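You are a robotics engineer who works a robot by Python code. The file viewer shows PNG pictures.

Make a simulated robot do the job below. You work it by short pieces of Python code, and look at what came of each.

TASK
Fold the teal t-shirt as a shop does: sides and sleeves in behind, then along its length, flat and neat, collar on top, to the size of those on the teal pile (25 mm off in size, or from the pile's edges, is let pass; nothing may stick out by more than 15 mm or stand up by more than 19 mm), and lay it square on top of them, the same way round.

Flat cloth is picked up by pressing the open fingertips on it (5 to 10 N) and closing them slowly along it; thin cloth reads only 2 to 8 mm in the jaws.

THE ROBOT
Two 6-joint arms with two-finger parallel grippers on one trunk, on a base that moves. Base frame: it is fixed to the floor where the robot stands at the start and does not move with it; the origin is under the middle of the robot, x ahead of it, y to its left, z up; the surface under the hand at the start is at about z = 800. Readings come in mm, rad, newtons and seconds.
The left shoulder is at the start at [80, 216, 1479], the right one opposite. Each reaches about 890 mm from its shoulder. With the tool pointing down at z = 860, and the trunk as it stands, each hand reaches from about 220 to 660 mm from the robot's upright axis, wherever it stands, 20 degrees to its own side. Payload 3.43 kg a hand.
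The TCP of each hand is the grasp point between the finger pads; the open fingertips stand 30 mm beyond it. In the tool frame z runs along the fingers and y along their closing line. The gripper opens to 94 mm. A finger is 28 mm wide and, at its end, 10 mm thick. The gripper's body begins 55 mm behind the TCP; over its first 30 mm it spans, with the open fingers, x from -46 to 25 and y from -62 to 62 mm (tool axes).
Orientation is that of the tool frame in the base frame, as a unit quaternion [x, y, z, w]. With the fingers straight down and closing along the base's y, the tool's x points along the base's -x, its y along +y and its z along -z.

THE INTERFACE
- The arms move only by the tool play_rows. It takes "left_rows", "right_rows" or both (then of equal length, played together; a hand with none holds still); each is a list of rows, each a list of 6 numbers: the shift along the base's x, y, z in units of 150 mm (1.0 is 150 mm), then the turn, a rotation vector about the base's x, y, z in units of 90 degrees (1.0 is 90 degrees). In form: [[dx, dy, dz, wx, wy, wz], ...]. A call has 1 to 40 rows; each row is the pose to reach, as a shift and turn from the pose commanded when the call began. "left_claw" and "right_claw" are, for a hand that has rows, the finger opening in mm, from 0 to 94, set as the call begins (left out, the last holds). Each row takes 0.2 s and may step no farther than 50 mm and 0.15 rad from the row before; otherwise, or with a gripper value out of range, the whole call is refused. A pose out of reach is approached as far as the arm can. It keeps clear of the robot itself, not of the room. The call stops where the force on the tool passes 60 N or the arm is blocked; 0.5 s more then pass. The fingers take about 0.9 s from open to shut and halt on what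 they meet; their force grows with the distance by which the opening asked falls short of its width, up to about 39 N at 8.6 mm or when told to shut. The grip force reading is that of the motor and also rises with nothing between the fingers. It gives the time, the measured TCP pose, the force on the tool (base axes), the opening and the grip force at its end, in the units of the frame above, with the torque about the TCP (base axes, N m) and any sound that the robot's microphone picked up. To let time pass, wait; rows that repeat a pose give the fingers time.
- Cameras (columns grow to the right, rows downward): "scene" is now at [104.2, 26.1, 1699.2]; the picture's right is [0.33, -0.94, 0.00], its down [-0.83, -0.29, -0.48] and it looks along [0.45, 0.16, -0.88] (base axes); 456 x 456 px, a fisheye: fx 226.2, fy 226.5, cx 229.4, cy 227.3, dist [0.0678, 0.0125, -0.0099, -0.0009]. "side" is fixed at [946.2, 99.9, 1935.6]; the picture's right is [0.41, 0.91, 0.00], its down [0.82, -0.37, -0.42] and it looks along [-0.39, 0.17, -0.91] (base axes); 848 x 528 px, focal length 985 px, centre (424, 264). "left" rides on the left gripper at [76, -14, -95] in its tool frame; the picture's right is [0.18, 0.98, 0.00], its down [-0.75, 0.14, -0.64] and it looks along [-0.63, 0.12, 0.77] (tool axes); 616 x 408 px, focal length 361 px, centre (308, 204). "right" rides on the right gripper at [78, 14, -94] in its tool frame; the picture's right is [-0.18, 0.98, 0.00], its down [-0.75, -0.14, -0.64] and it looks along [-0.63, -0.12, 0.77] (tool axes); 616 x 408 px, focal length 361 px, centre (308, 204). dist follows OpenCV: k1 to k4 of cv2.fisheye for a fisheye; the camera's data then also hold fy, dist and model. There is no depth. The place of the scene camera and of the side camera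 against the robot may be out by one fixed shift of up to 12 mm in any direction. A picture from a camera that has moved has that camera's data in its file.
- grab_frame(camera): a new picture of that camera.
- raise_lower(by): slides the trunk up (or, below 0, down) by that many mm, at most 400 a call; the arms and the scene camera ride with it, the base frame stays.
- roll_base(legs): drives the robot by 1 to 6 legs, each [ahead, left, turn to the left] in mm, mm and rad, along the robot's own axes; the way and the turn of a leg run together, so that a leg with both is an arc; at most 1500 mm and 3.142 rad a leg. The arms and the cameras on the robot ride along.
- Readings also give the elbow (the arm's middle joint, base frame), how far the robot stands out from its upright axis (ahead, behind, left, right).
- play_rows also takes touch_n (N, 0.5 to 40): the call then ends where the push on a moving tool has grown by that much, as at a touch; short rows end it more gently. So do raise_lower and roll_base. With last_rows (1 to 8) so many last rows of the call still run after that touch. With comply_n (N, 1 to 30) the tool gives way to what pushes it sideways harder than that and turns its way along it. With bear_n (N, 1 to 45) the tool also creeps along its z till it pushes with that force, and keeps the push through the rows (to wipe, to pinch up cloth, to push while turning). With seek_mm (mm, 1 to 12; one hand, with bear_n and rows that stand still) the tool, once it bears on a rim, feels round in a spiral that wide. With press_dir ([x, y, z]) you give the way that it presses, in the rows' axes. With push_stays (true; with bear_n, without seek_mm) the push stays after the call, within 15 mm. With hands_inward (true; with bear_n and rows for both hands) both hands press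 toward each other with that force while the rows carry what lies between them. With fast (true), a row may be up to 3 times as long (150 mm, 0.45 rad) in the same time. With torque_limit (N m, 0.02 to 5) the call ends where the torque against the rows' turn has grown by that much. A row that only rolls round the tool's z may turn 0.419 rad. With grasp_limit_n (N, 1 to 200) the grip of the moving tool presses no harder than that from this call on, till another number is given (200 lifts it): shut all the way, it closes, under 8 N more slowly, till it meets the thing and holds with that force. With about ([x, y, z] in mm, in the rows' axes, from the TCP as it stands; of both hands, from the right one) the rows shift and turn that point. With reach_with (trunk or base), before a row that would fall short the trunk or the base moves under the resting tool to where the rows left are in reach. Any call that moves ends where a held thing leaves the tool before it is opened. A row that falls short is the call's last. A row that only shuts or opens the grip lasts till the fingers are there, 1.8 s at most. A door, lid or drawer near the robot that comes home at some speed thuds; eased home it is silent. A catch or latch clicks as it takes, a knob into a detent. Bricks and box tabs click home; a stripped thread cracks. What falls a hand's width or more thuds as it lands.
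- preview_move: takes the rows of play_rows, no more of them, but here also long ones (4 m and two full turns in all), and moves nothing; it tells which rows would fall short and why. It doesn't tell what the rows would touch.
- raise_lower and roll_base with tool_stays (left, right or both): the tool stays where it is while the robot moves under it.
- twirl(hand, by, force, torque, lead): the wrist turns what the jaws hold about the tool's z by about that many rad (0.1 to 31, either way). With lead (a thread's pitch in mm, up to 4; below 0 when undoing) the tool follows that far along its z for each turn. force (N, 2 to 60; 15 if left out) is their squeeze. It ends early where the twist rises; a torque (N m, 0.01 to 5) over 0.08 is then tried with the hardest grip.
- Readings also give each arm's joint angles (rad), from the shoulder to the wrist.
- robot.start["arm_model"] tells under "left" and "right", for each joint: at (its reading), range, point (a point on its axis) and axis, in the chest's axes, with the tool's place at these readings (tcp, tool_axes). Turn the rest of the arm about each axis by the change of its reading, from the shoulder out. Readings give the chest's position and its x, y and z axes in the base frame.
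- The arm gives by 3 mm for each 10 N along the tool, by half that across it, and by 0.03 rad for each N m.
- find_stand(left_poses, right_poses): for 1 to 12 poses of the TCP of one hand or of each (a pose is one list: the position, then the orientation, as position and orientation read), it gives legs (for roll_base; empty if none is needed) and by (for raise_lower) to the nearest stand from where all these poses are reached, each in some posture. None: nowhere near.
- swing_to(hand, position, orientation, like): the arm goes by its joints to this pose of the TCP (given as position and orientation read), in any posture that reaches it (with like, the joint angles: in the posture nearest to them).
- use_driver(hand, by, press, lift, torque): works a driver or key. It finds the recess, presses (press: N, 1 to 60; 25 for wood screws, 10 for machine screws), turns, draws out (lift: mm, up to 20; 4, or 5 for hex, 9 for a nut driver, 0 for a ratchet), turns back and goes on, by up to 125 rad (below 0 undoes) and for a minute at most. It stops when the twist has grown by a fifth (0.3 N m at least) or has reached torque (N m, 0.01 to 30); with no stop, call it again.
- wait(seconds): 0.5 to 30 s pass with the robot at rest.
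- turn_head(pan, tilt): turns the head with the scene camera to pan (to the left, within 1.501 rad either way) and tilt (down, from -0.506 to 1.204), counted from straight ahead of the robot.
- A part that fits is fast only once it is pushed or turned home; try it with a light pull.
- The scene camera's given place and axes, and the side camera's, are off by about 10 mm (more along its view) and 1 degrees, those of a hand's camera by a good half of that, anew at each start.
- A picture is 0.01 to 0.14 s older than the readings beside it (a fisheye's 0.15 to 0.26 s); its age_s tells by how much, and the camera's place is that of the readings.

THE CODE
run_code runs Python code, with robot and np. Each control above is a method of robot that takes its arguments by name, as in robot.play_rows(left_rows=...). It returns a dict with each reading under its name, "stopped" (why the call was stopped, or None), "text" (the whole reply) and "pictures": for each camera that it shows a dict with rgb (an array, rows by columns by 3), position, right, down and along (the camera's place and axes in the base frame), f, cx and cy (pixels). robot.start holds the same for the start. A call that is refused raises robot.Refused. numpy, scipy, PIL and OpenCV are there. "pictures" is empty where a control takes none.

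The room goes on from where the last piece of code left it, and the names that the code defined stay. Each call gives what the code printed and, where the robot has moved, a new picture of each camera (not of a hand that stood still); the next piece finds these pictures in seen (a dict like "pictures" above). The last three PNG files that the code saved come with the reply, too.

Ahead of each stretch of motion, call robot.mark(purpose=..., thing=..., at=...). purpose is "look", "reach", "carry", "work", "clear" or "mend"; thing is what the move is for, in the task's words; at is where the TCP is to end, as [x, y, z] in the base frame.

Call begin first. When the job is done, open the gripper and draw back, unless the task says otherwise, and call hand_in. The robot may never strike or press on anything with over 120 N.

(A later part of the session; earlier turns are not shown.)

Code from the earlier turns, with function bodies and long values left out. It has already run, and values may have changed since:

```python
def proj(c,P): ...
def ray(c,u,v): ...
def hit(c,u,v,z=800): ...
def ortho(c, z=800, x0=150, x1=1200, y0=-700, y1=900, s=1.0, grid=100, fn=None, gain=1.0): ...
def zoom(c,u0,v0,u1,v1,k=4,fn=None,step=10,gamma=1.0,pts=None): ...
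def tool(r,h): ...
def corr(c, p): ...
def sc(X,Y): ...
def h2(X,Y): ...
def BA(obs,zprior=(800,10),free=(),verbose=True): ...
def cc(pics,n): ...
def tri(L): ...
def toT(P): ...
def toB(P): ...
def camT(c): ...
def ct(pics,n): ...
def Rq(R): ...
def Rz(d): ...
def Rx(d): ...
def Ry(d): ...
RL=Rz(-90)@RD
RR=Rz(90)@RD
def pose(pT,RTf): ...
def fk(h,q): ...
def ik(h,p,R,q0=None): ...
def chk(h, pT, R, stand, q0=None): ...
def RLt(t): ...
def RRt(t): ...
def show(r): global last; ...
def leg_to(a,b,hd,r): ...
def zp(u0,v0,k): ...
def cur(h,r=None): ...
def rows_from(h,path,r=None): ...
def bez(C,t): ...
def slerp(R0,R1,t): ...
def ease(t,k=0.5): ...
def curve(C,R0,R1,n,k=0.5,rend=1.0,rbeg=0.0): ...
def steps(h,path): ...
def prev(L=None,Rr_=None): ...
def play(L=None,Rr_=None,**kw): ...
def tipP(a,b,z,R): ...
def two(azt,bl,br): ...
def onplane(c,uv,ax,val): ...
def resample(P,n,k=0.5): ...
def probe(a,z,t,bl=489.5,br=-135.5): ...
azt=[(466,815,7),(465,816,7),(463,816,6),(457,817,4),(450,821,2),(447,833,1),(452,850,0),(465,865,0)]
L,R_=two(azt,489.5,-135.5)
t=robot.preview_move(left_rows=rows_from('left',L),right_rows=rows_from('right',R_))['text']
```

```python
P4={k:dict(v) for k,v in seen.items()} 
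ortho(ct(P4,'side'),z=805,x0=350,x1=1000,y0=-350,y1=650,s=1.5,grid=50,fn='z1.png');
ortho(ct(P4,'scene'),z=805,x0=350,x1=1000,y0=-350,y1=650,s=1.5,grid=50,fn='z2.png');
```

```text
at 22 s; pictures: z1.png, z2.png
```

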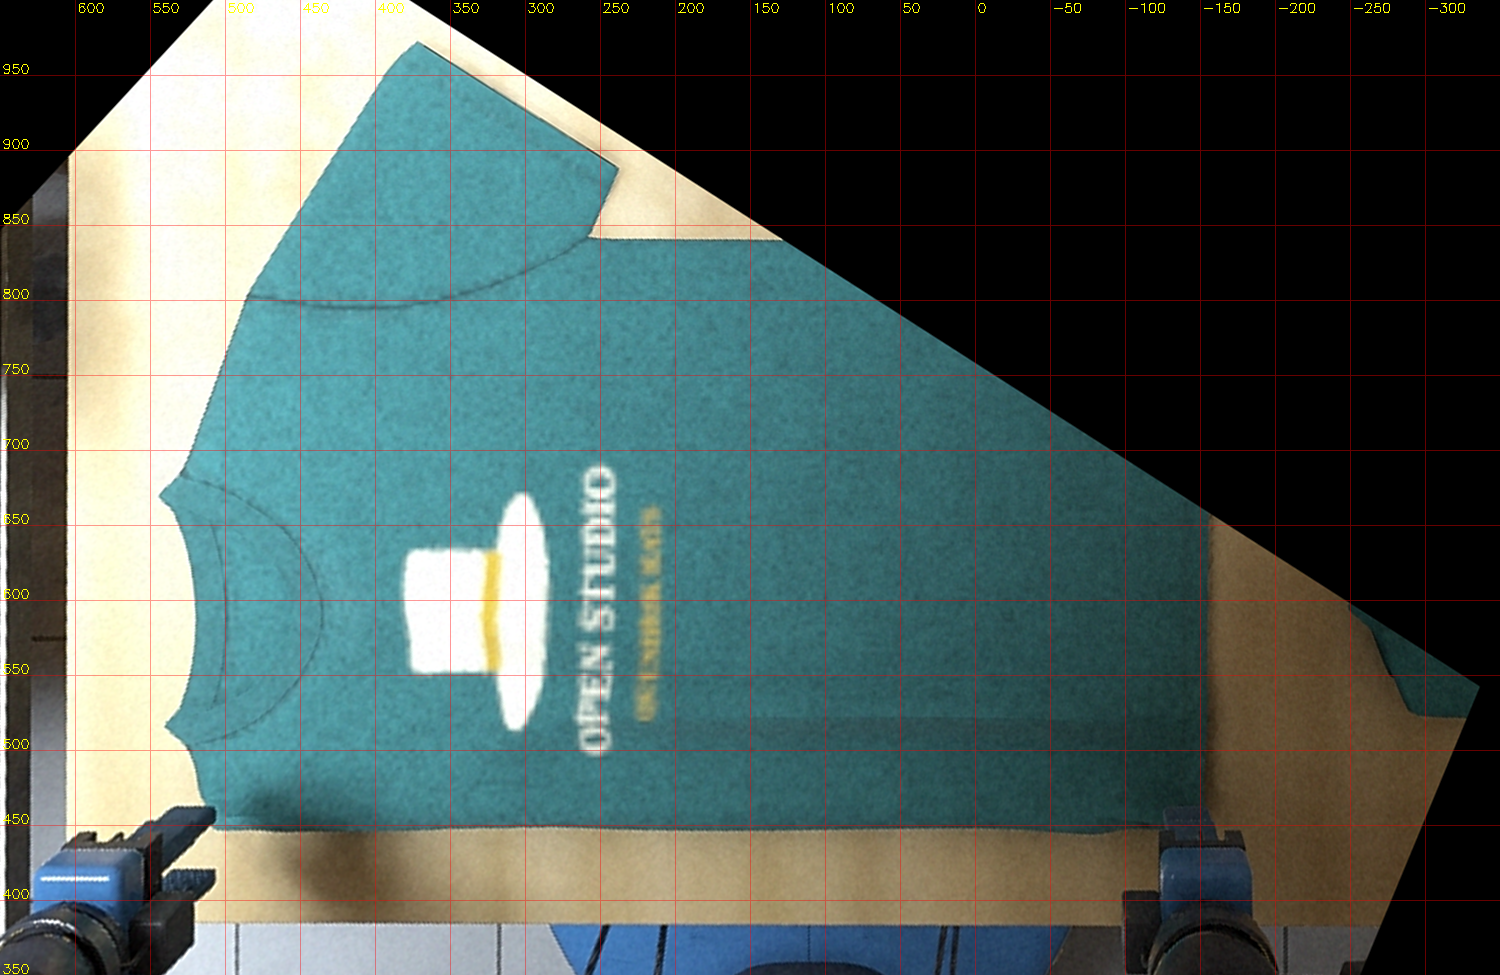

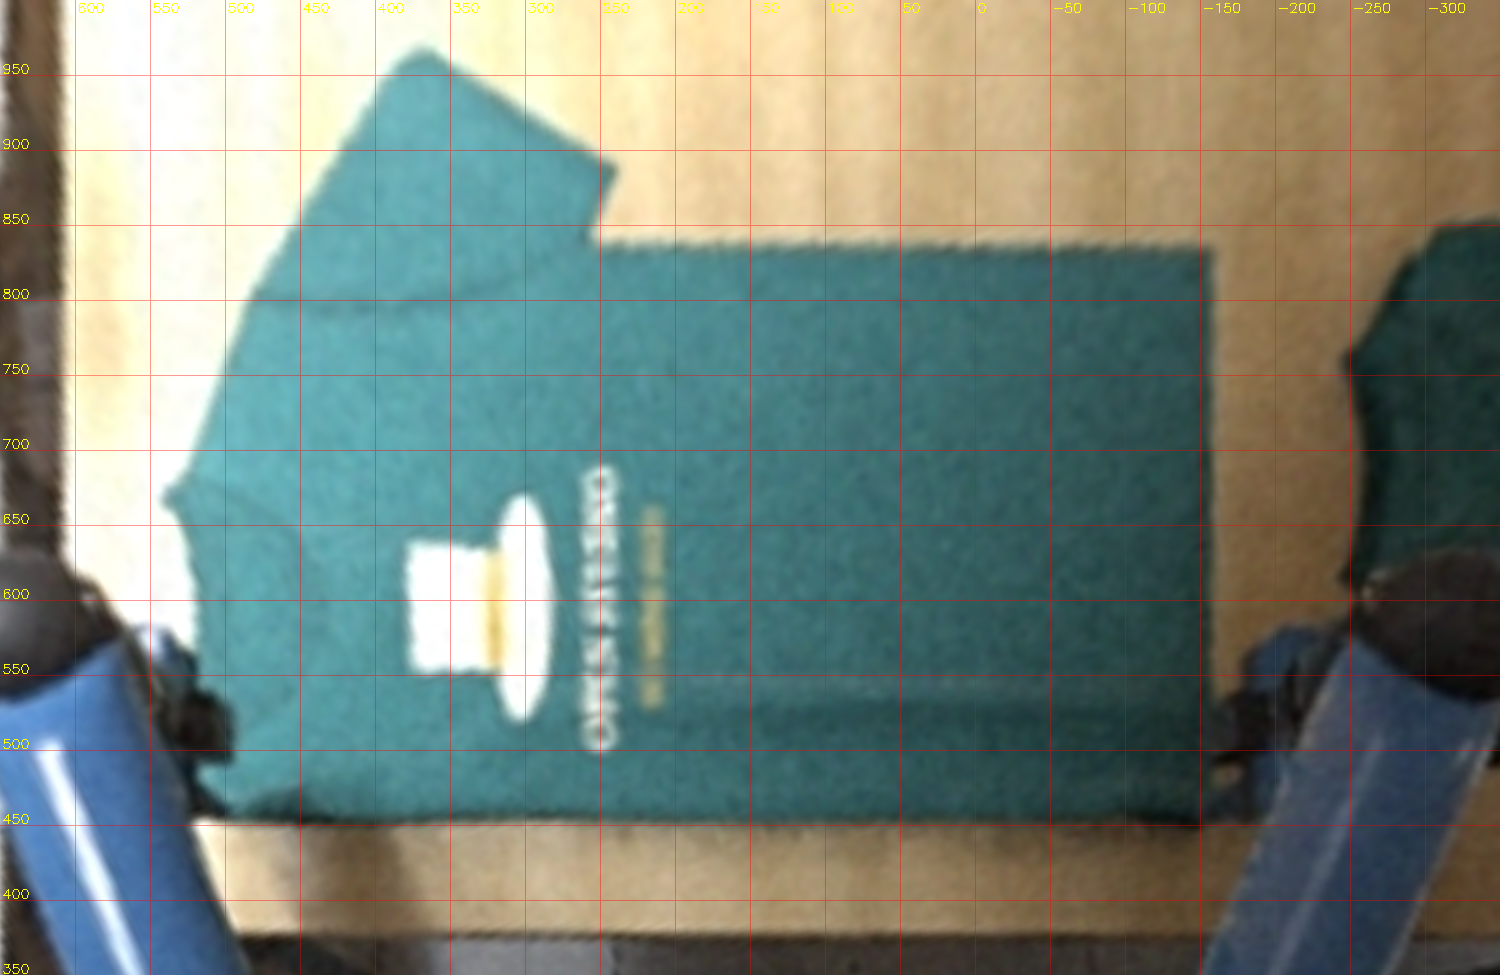

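```python
pl,Rl=cur('left'); pr,Rr=cur('right')
L=curve([pl,[600,488,915],[727,487,900],[727,487,843]],Rl,RL,10,k=0.6)
R_=curve([pr,[600,-135,915],[727,-135,900],[727,-135,843]],Rr,RR,10,k=0.6)
print(steps('left',L),steps('right',R_))
t=robot.preview_move(left_rows=rows_from('left',L+[(np.array([727,487,829.]),RL)]),right_rows=rows_from('right',R_+[(np.array([727,-135,829.]),RR)]))['text']; print(t)
if 'every row' in t:
    robot.mark(purpose='reach',thing='teal t-shirt, far fold line',at=list(toB([727,487,832])))
    r=play(L,R_,left_claw=46,right_claw=46)
```

```text
[43.099  0.   ] [42.975  0.001]
every row is in reach
t 24.7 stopped None
left T [726.9 487.1 842.8] zax [-0.  0. -1.] F [-0.2  0.7  0.8] gap 45.4 grip 0.0 q [0.169, 0.632, 0.0, 0.531, -0.003, -1.162, -1.744]
right T [ 726.5 -134.8  843.4] zax [-0. -0. -1.] F [-0.2 -0.6 -0.9] gap 46.0 grip 0.2 q [0.195, 0.637, 0.0, 0.524, -0.005, -1.161, -1.765]
base T [135.3 181.5] head 0.08 chest z 1478.8
at 25 s; pictures: scene, right, left, side
```

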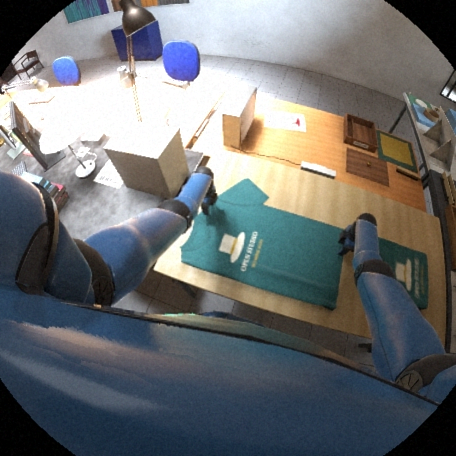

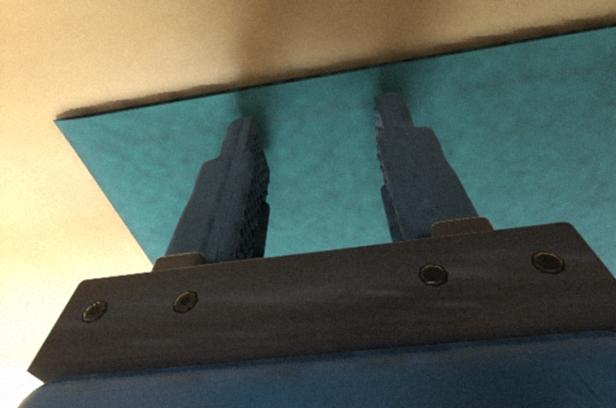

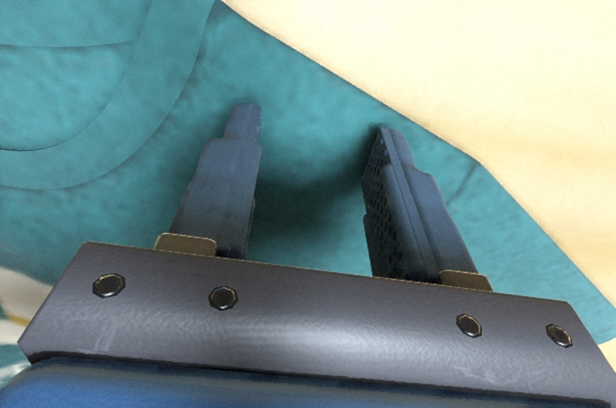

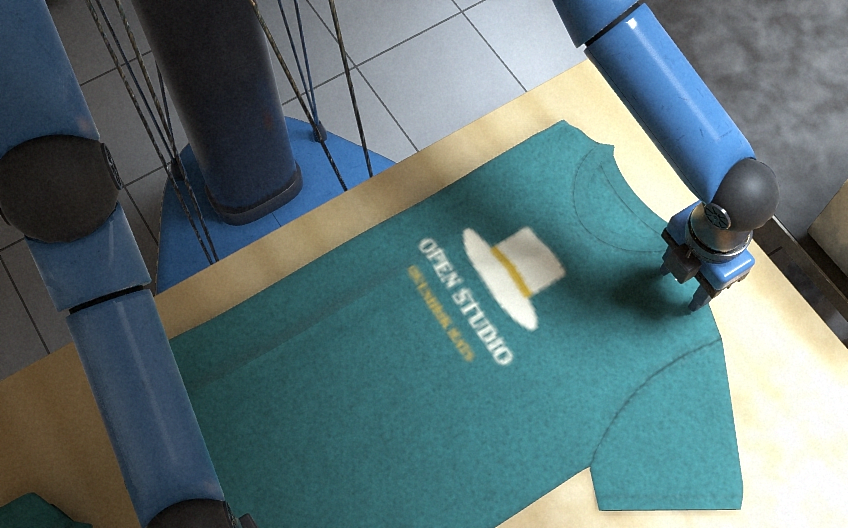

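```python
L=[(np.array([727,487,z]),RL) for z in (838,835,834,834,834)]
R_=[(np.array([727,-135,z]),RR) for z in (838,835.5,835,835,835)]
r=play(L,R_,bear_n=7)
ok=min(r['left_ft_force'][2],r['right_ft_force'][2])>4.5
if ok:
    rows=[list(toB([-d/150,0,0]))+[0,0,0] for d in (3,7,11,15,18,20,20,20,20)]
    r=robot.play_rows(left_rows=rows,right_rows=rows,left_claw=0,right_claw=0,bear_n=7,grasp_limit_n=25); show(r)
```

```text
t 25.8 stopped None
left T [726.7 487.1 831.9] zax [ 0.  0. -1.] F [-1.1  0.2  7.2] gap 45.4 grip 0.4 q [0.169, 0.754, 0.0, 0.243, -0.003, -0.995, -1.744]
right T [ 726.9 -135.1  832.7] zax [ 0.01 -0.   -1.  ] F [-0.2 -0.1  6.6] gap 46.0 grip 0.1 q [0.197, 0.726, 0.0, 0.302, -0.002, -1.021, -1.758]
base T [135.3 181.5] head 0.08 chest z 1478.9
t 28.5 stopped None
left T [707.2 487.1 832. ] zax [ 0.01 -0.   -1.  ] F [1.9 2.  7.8] gap 3.4 grip 24.2 q [0.178, 0.545, 0.0, 0.649, 0.003, -1.187, -1.752]
right T [ 707.8 -135.2  832.6] zax [ 0.01 -0.   -1.  ] F [ 1.6 -1.2  7.2] gap 4.6 grip 24.4 q [0.204, 0.552, 0.0, 0.637, -0.002, -1.18, -1.768]
base T [135.3 181.5] head 0.08 chest z 1478.8
at 29 s; pictures: scene, right, left, side
```

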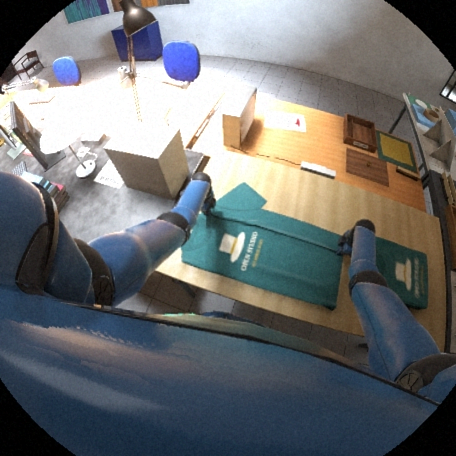

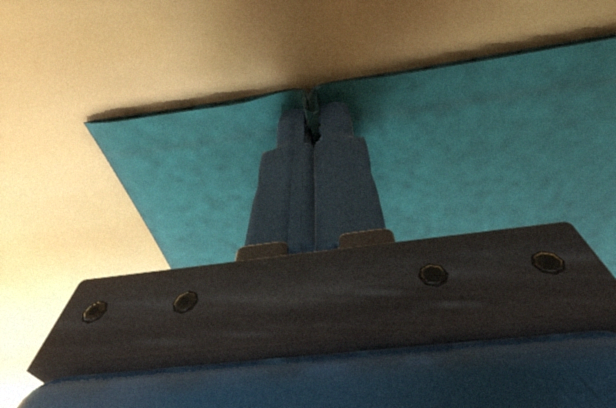

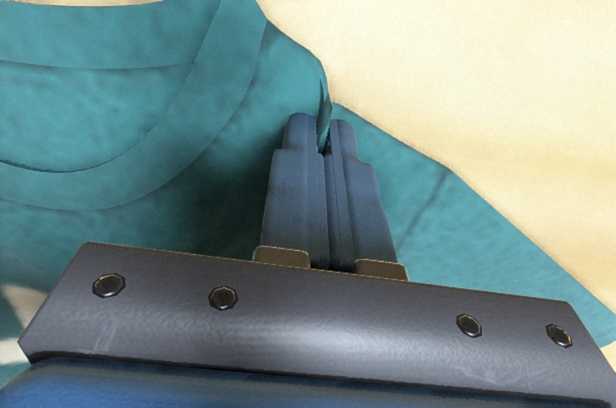

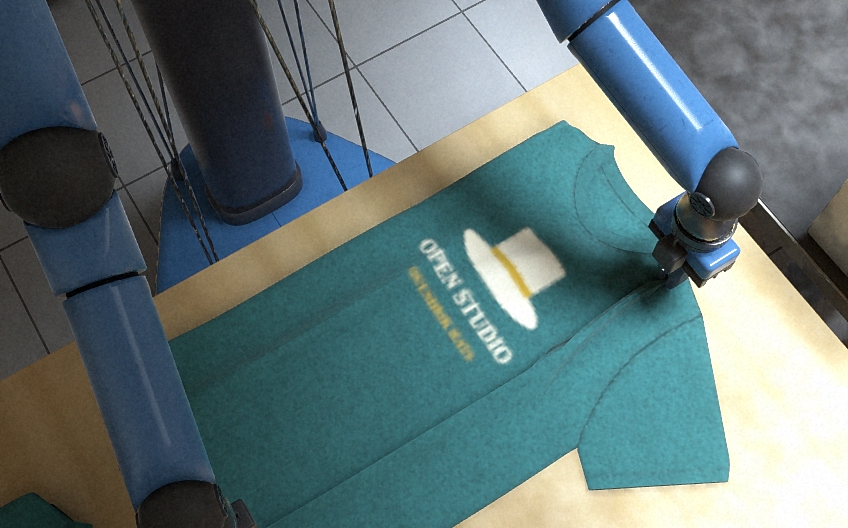

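```python
azt=resample([[707.5,802,0],[702,817,0],[620,902,0],[540,985,7],[479,1052,18]],16,0.7)
L,R_=two(azt,488,-136)
t=robot.preview_move(left_rows=rows_from('left',L),right_rows=rows_from('right',R_))['text']; print(t,steps('left',L))
if 'every row' in t:
    robot.mark(purpose='work',thing='teal t-shirt, fold far side and sleeve behind',at=list(toB(L[-1][0])))
    r=play(L,R_,grasp_limit_n=200)
```

```text
every row is in reach [29.192  0.052]
t 32.2 stopped None
left T [ 468.   487.2 1076.8] zax [ 0.3   0.01 -0.95] F [-0.   0.6 -2.3] gap 3.3 grip 39.2 q [0.429, -0.293, 0.0, 2.473, 0.129, -1.899, -1.946]
right T [ 467.1 -135.6 1076.5] zax [ 0.3   0.01 -0.95] F [-0.5 -0.6 -1. ] gap 4.0 grip 39.1 q [0.501, -0.281, 0.0, 2.463, 0.161, -1.908, -2.0]
base T [135.3 181.5] head 0.08 chest z 1478.8
at 32 s; pictures: scene, right, left, side
```

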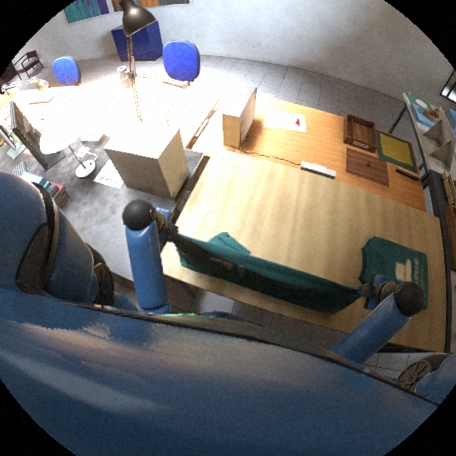

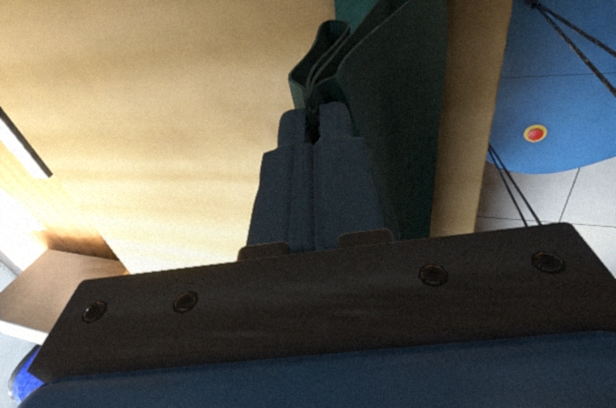

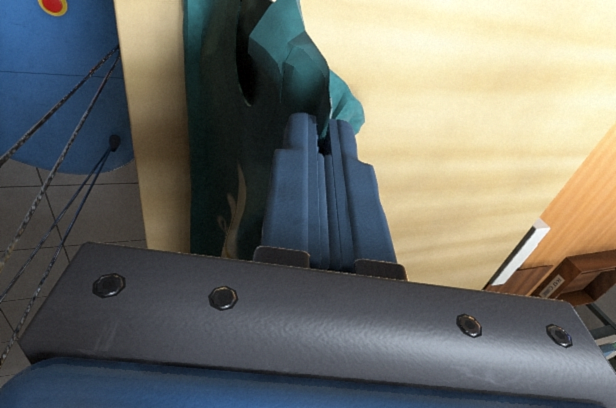

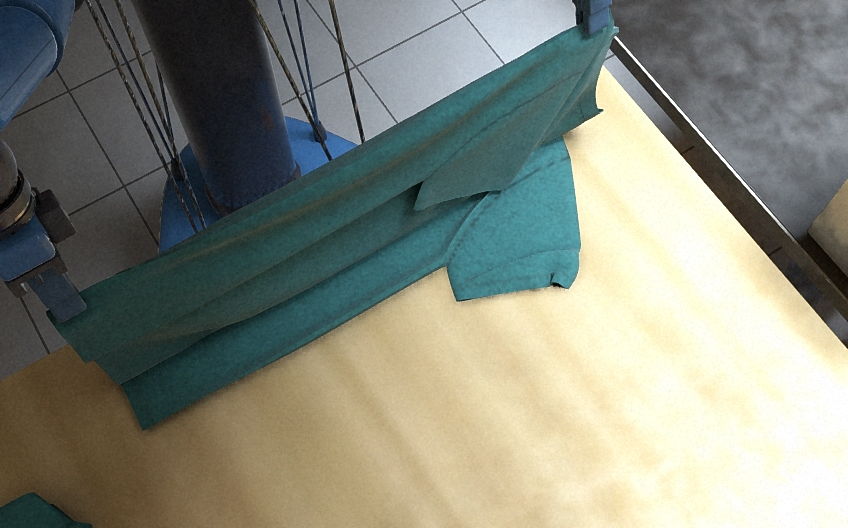

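```python
P5={k:dict(v) for k,v in seen.items()}
zoom(P5['side'],380,60,640,320,5,'z1.png',gamma=0.7)
ortho(ct(P5,'side'),z=805,x0=350,x1=750,y0=-250,y1=650,s=1.7,grid=50,fn='z2.png');
zoom(P5['left'],150,0,420,270,4,'z3.png',gamma=0.55)
```

```text
at 32 s; pictures: z1.png, z2.png, z3.png
```

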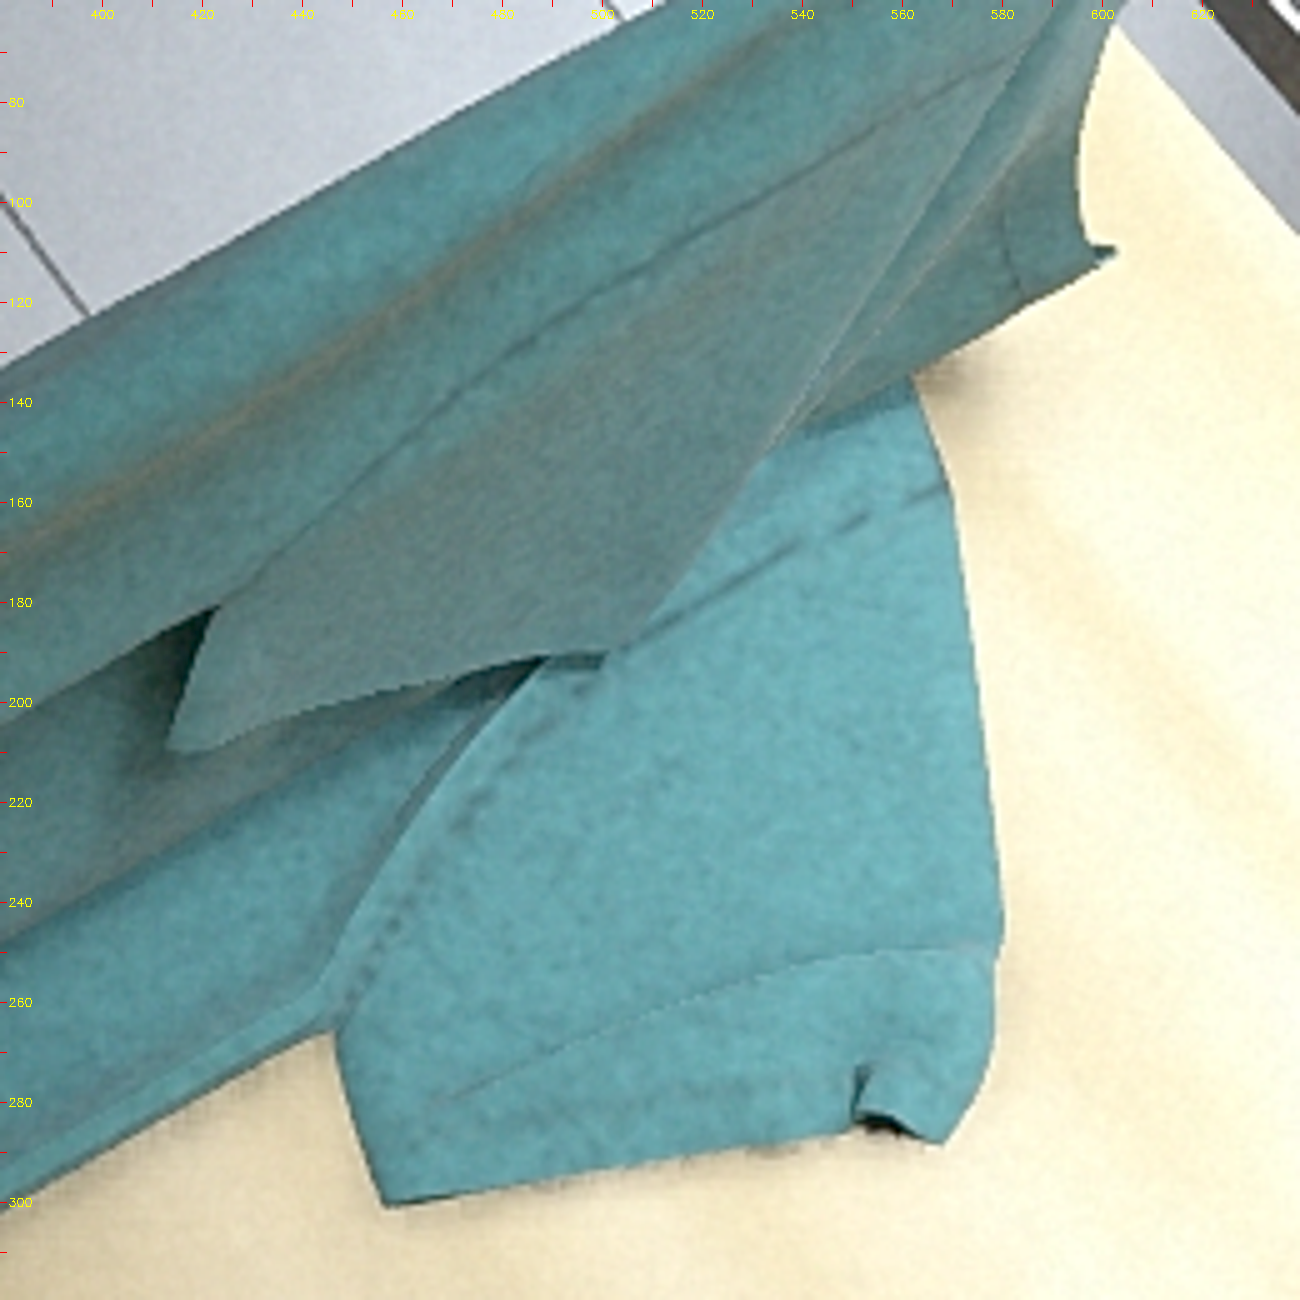

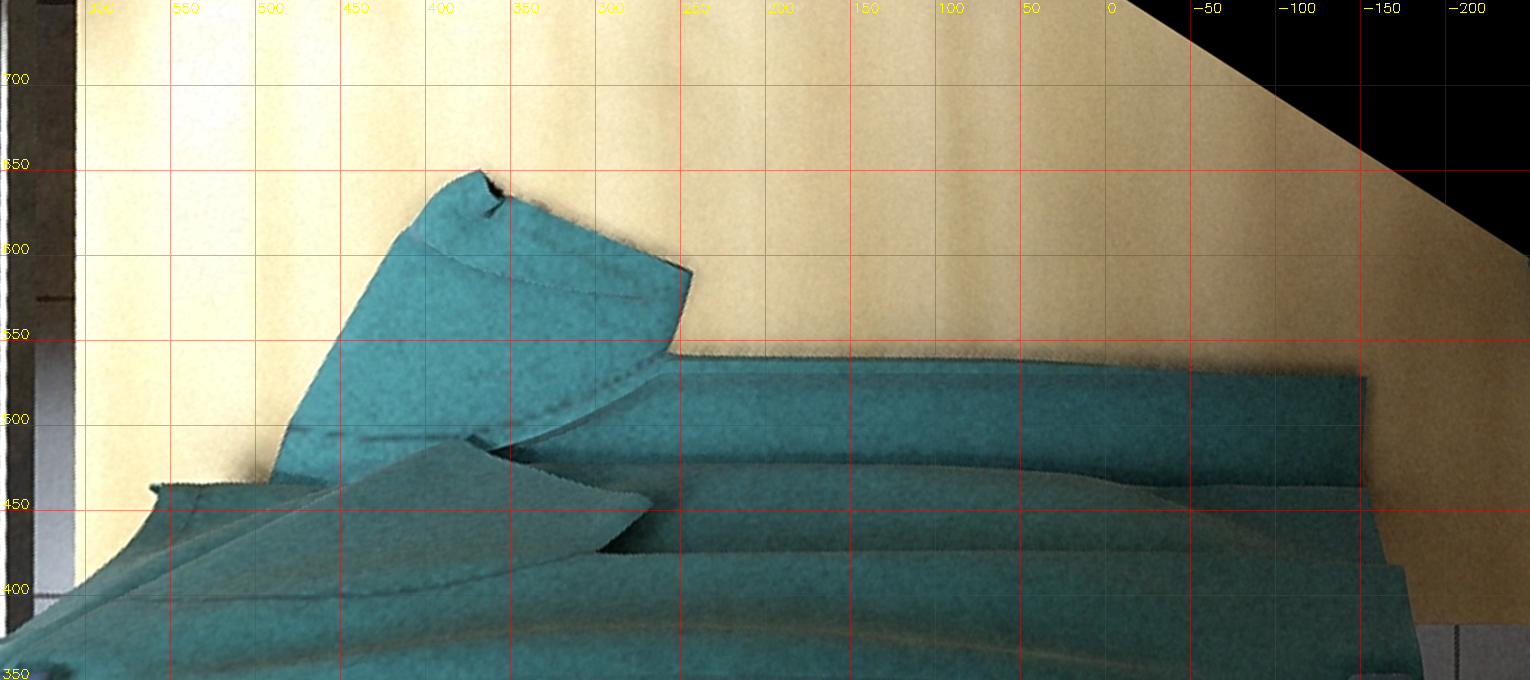

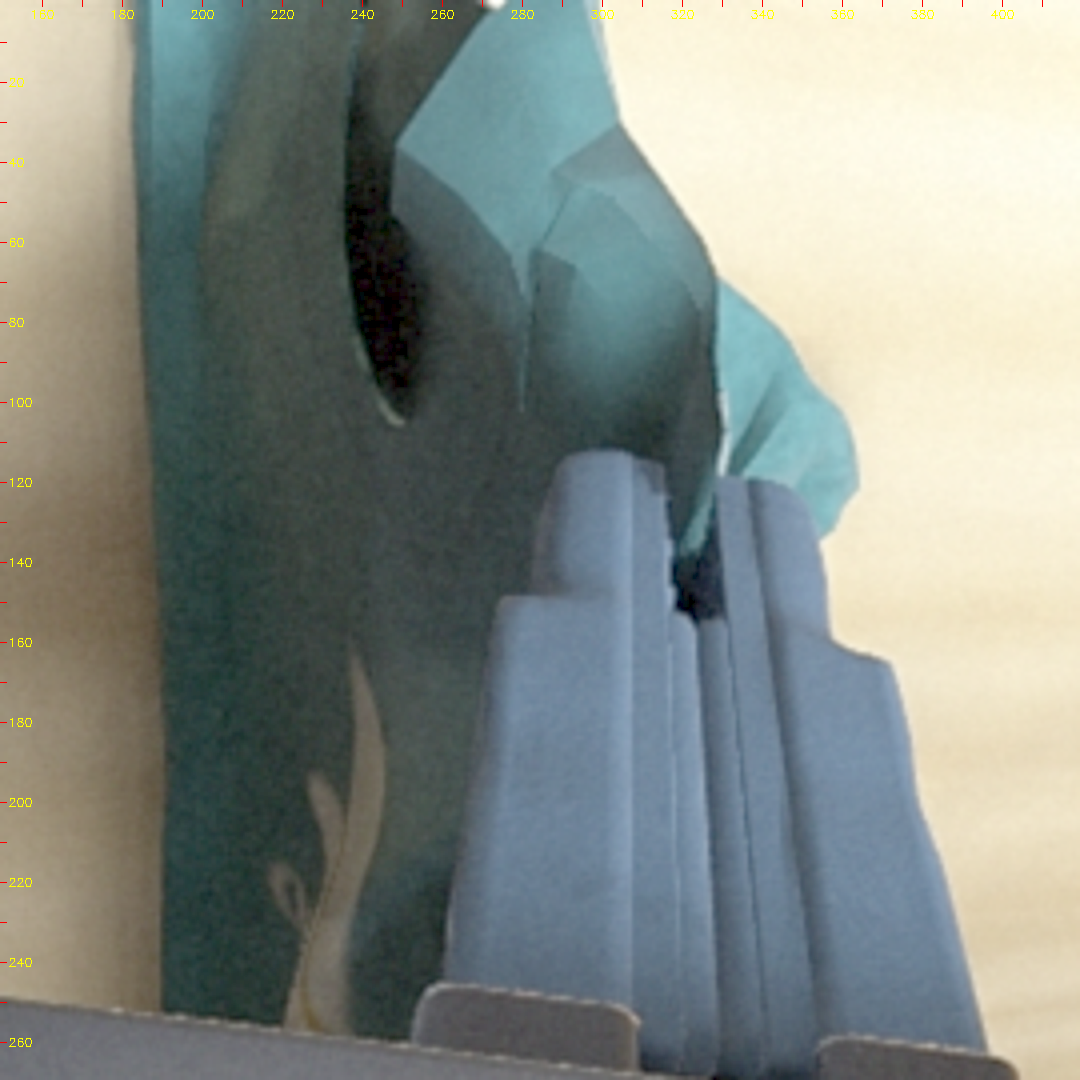

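```python
l=ct(P5,'left'); rr=ct(P5,'right')
for z in (805,815):
    print([hit(l,*uv,z).round() for uv in [(183,10),(186,120),(190,250)]],[hit(rr,*uv,z).round() for uv in [(447,10),(441,120),(432,230)]])
print('table edge',hit(l,132,150,800),hit(rr,490,140,800))
zoom(P5['right'],250,0,520,260,4,'z1.png',gamma=0.45)
zoom(P5['scene'],160,200,400,330,6,'z2.png',gamma=0.55)
```

```text
[array([439., 474., 805.]), array([438., 368., 805.]), array([438., 167., 805.])] [array([ 432., -115.,  805.]), array([431.,  -9., 805.]), array([433., 156., 805.])]
[array([438., 476., 815.]), array([438., 374., 815.]), array([437., 178., 815.])] [array([ 432., -118.,  815.]), array([431., -14., 815.]), array([433., 146., 815.])]
table edge [382.337 328.569 800.   ] [380.669  18.049 800.   ]
at 32 s; pictures: z1.png, z2.png
```

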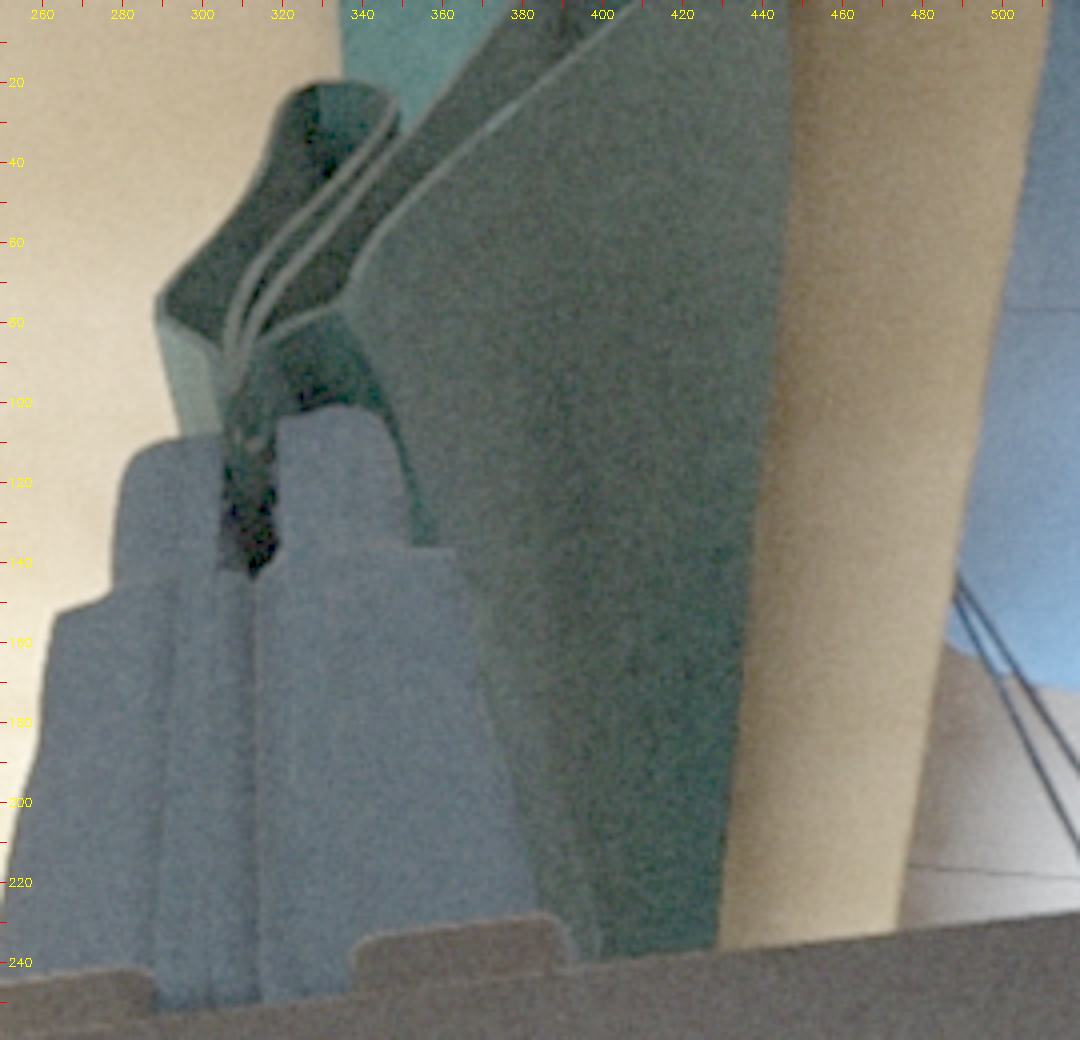

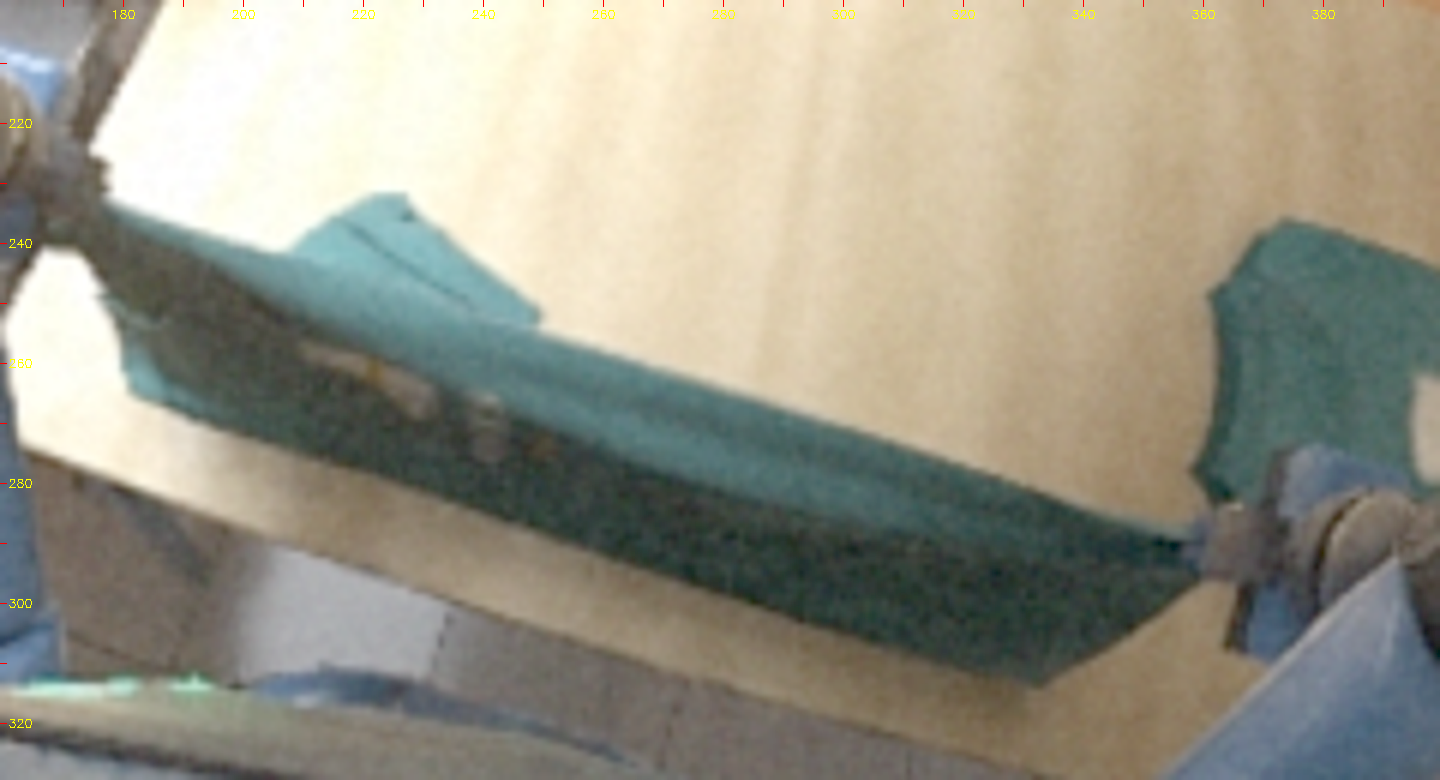

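```python
P_=[[477,1048,18],[502,1045,15],[524,1031,12],[620,927,-4],[697,836,-5],[716,816,-2]]
azt=[(492,1047,16.5),(512,1040,14)]+list(resample([[512,1040,14]]+P_[2:],16,0.0))
azt=azt[:-1]+[(711,820,-2.5),(716,816,-2)]
L,R_=two(azt,488.5,-136.5)
t=robot.preview_move(left_rows=rows_from('left',L),right_rows=rows_from('right',R_))['text']; print(t,steps('left',L))
if 'every row' in t:
    robot.mark(purpose='work',thing='teal t-shirt, fold far side and sleeve behind',at=list(toB(L[-1][0])))
    r=play(L,R_)
    P6={k:dict(v) for k,v in r['pictures'].items()}; print(P6.keys())
    if 'side' in P6: ortho(ct(P6,'side'),z=812,x0=350,x1=850,y0=-250,y1=650,s=1.7,grid=50,fn='z1.png');
```

```text
every row is in reach [22.28   0.044]
t 38.4 stopped None
left T [718.2 489.3 846.8] zax [-0.03 -0.01 -1.  ] F [-1.5 -0.2  0. ] gap 3.3 grip 39.1 q [0.178, 0.6, 0.0, 0.602, 0.0, -1.232, -1.749]
right T [ 717.4 -136.6  845.2] zax [-0.03  0.   -1.  ] F [ 0.  -0.5  1.1] gap 4.0 grip 39.0 q [0.201, 0.609, 0.0, 0.581, -0.007, -1.22, -1.77]
base T [135.3 181.5] head 0.08 chest z 1478.8
dict_keys([])
at 38 s; pictures: scene, right, left, side
```

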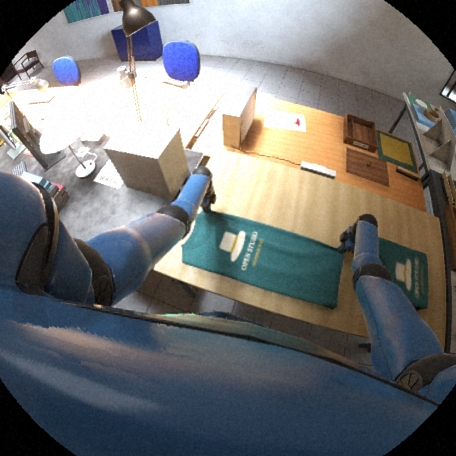

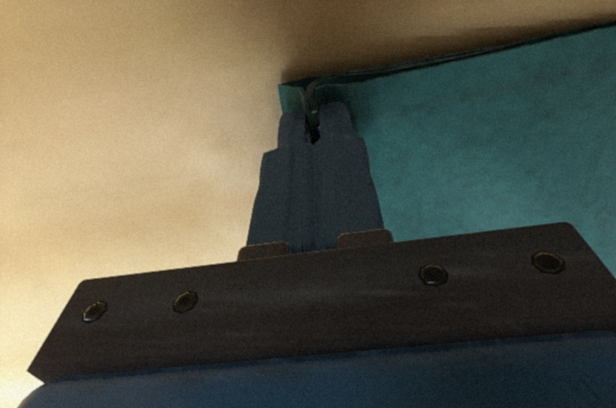

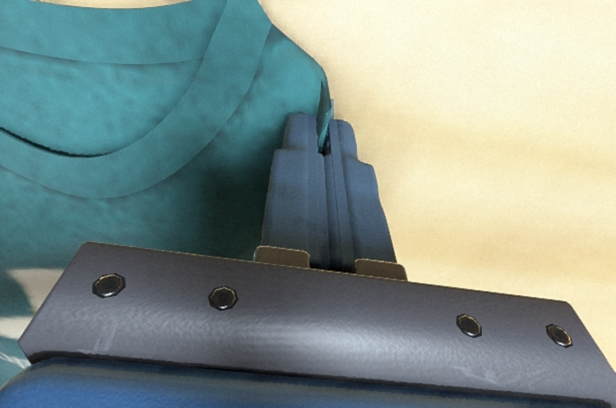

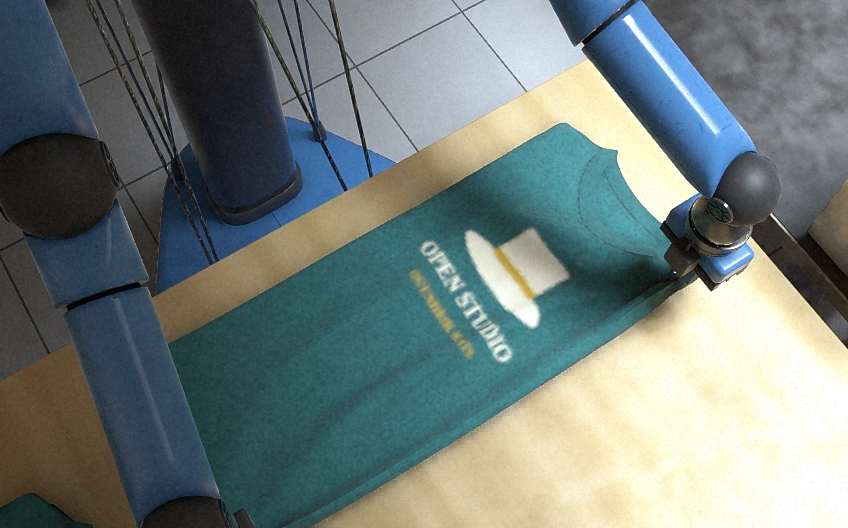

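```python
P6={k:dict(v) for k,v in seen.items()}
ortho(ct(P6,'side'),z=812,x0=350,x1=850,y0=-250,y1=650,s=1.7,grid=50,fn='z1.png');
ortho(ct(P6,'scene'),z=812,x0=350,x1=850,y0=-250,y1=650,s=1.7,grid=50,fn='z2.png',gain=1.3);
```

```text
at 38 s; pictures: z1.png, z2.png
```

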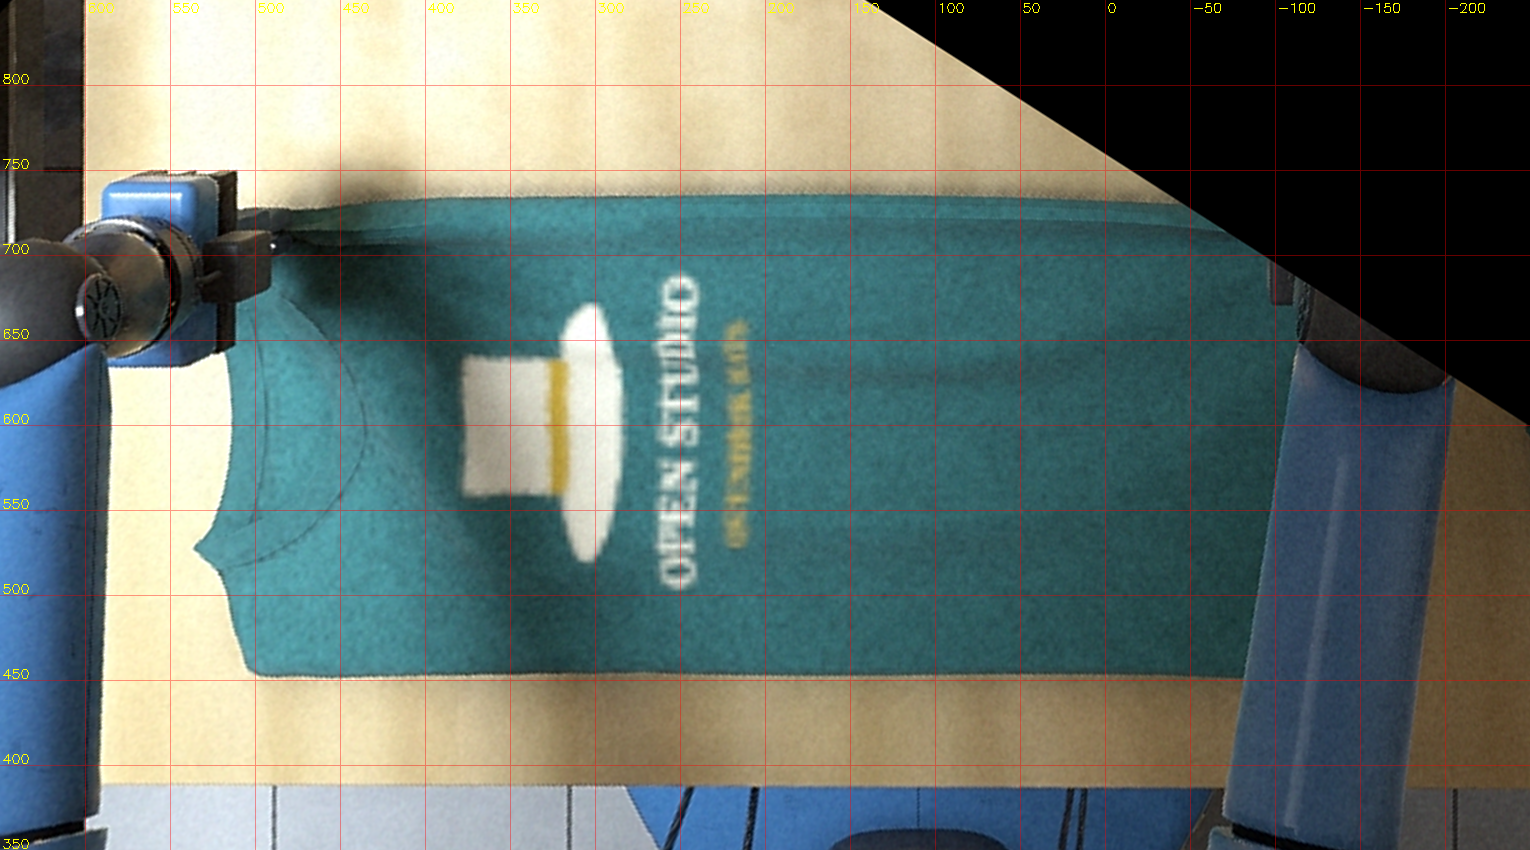

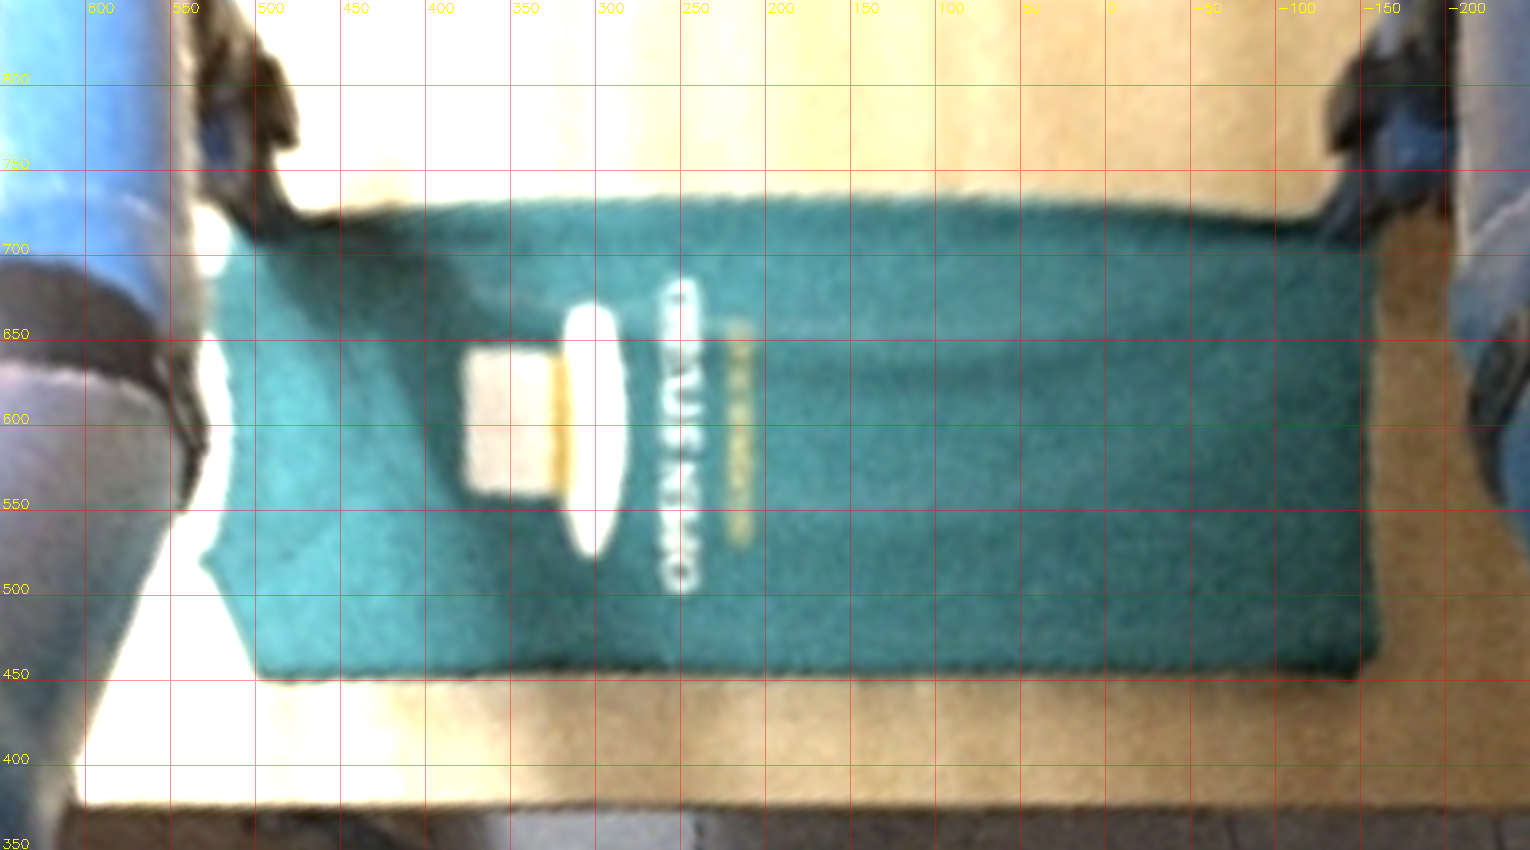

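```python
azt=[(717,816,-1.5),(718,817,-1),(720,817,-0.5),(726,818,0),(733,822,0),(736,834,0),(732,852,0),(718,870,0)]
L,R_=two(azt,489,-136.5)
t=robot.preview_move(left_rows=rows_from('left',L),right_rows=rows_from('right',R_))['text']; print(t)
if 'every row' in t:
    robot.mark(purpose='clear',thing='teal t-shirt',at=list(toB(L[-1][0])))
    r=play(L,R_,left_claw=28,right_claw=28)
```

```text
every row is in reach
t 41.7 stopped None
left T [717.8 488.8 899.8] zax [-0.01 -0.   -1.  ] F [-1.3  1.6  0.3] gap 28.3 grip 0.0 q [0.178, 0.483, 0.0, 0.981, 0.0, -1.47, -1.747]
right T [ 717.9 -135.9  900.8] zax [-0.  0. -1.] F [-0.9 -1.8 -0.4] gap 28.1 grip 0.0 q [0.202, 0.487, 0.0, 0.977, 0.0, -1.47, -1.765]
base T [135.3 181.5] head 0.08 chest z 1478.8
at 42 s; pictures: scene, right, left, side
```

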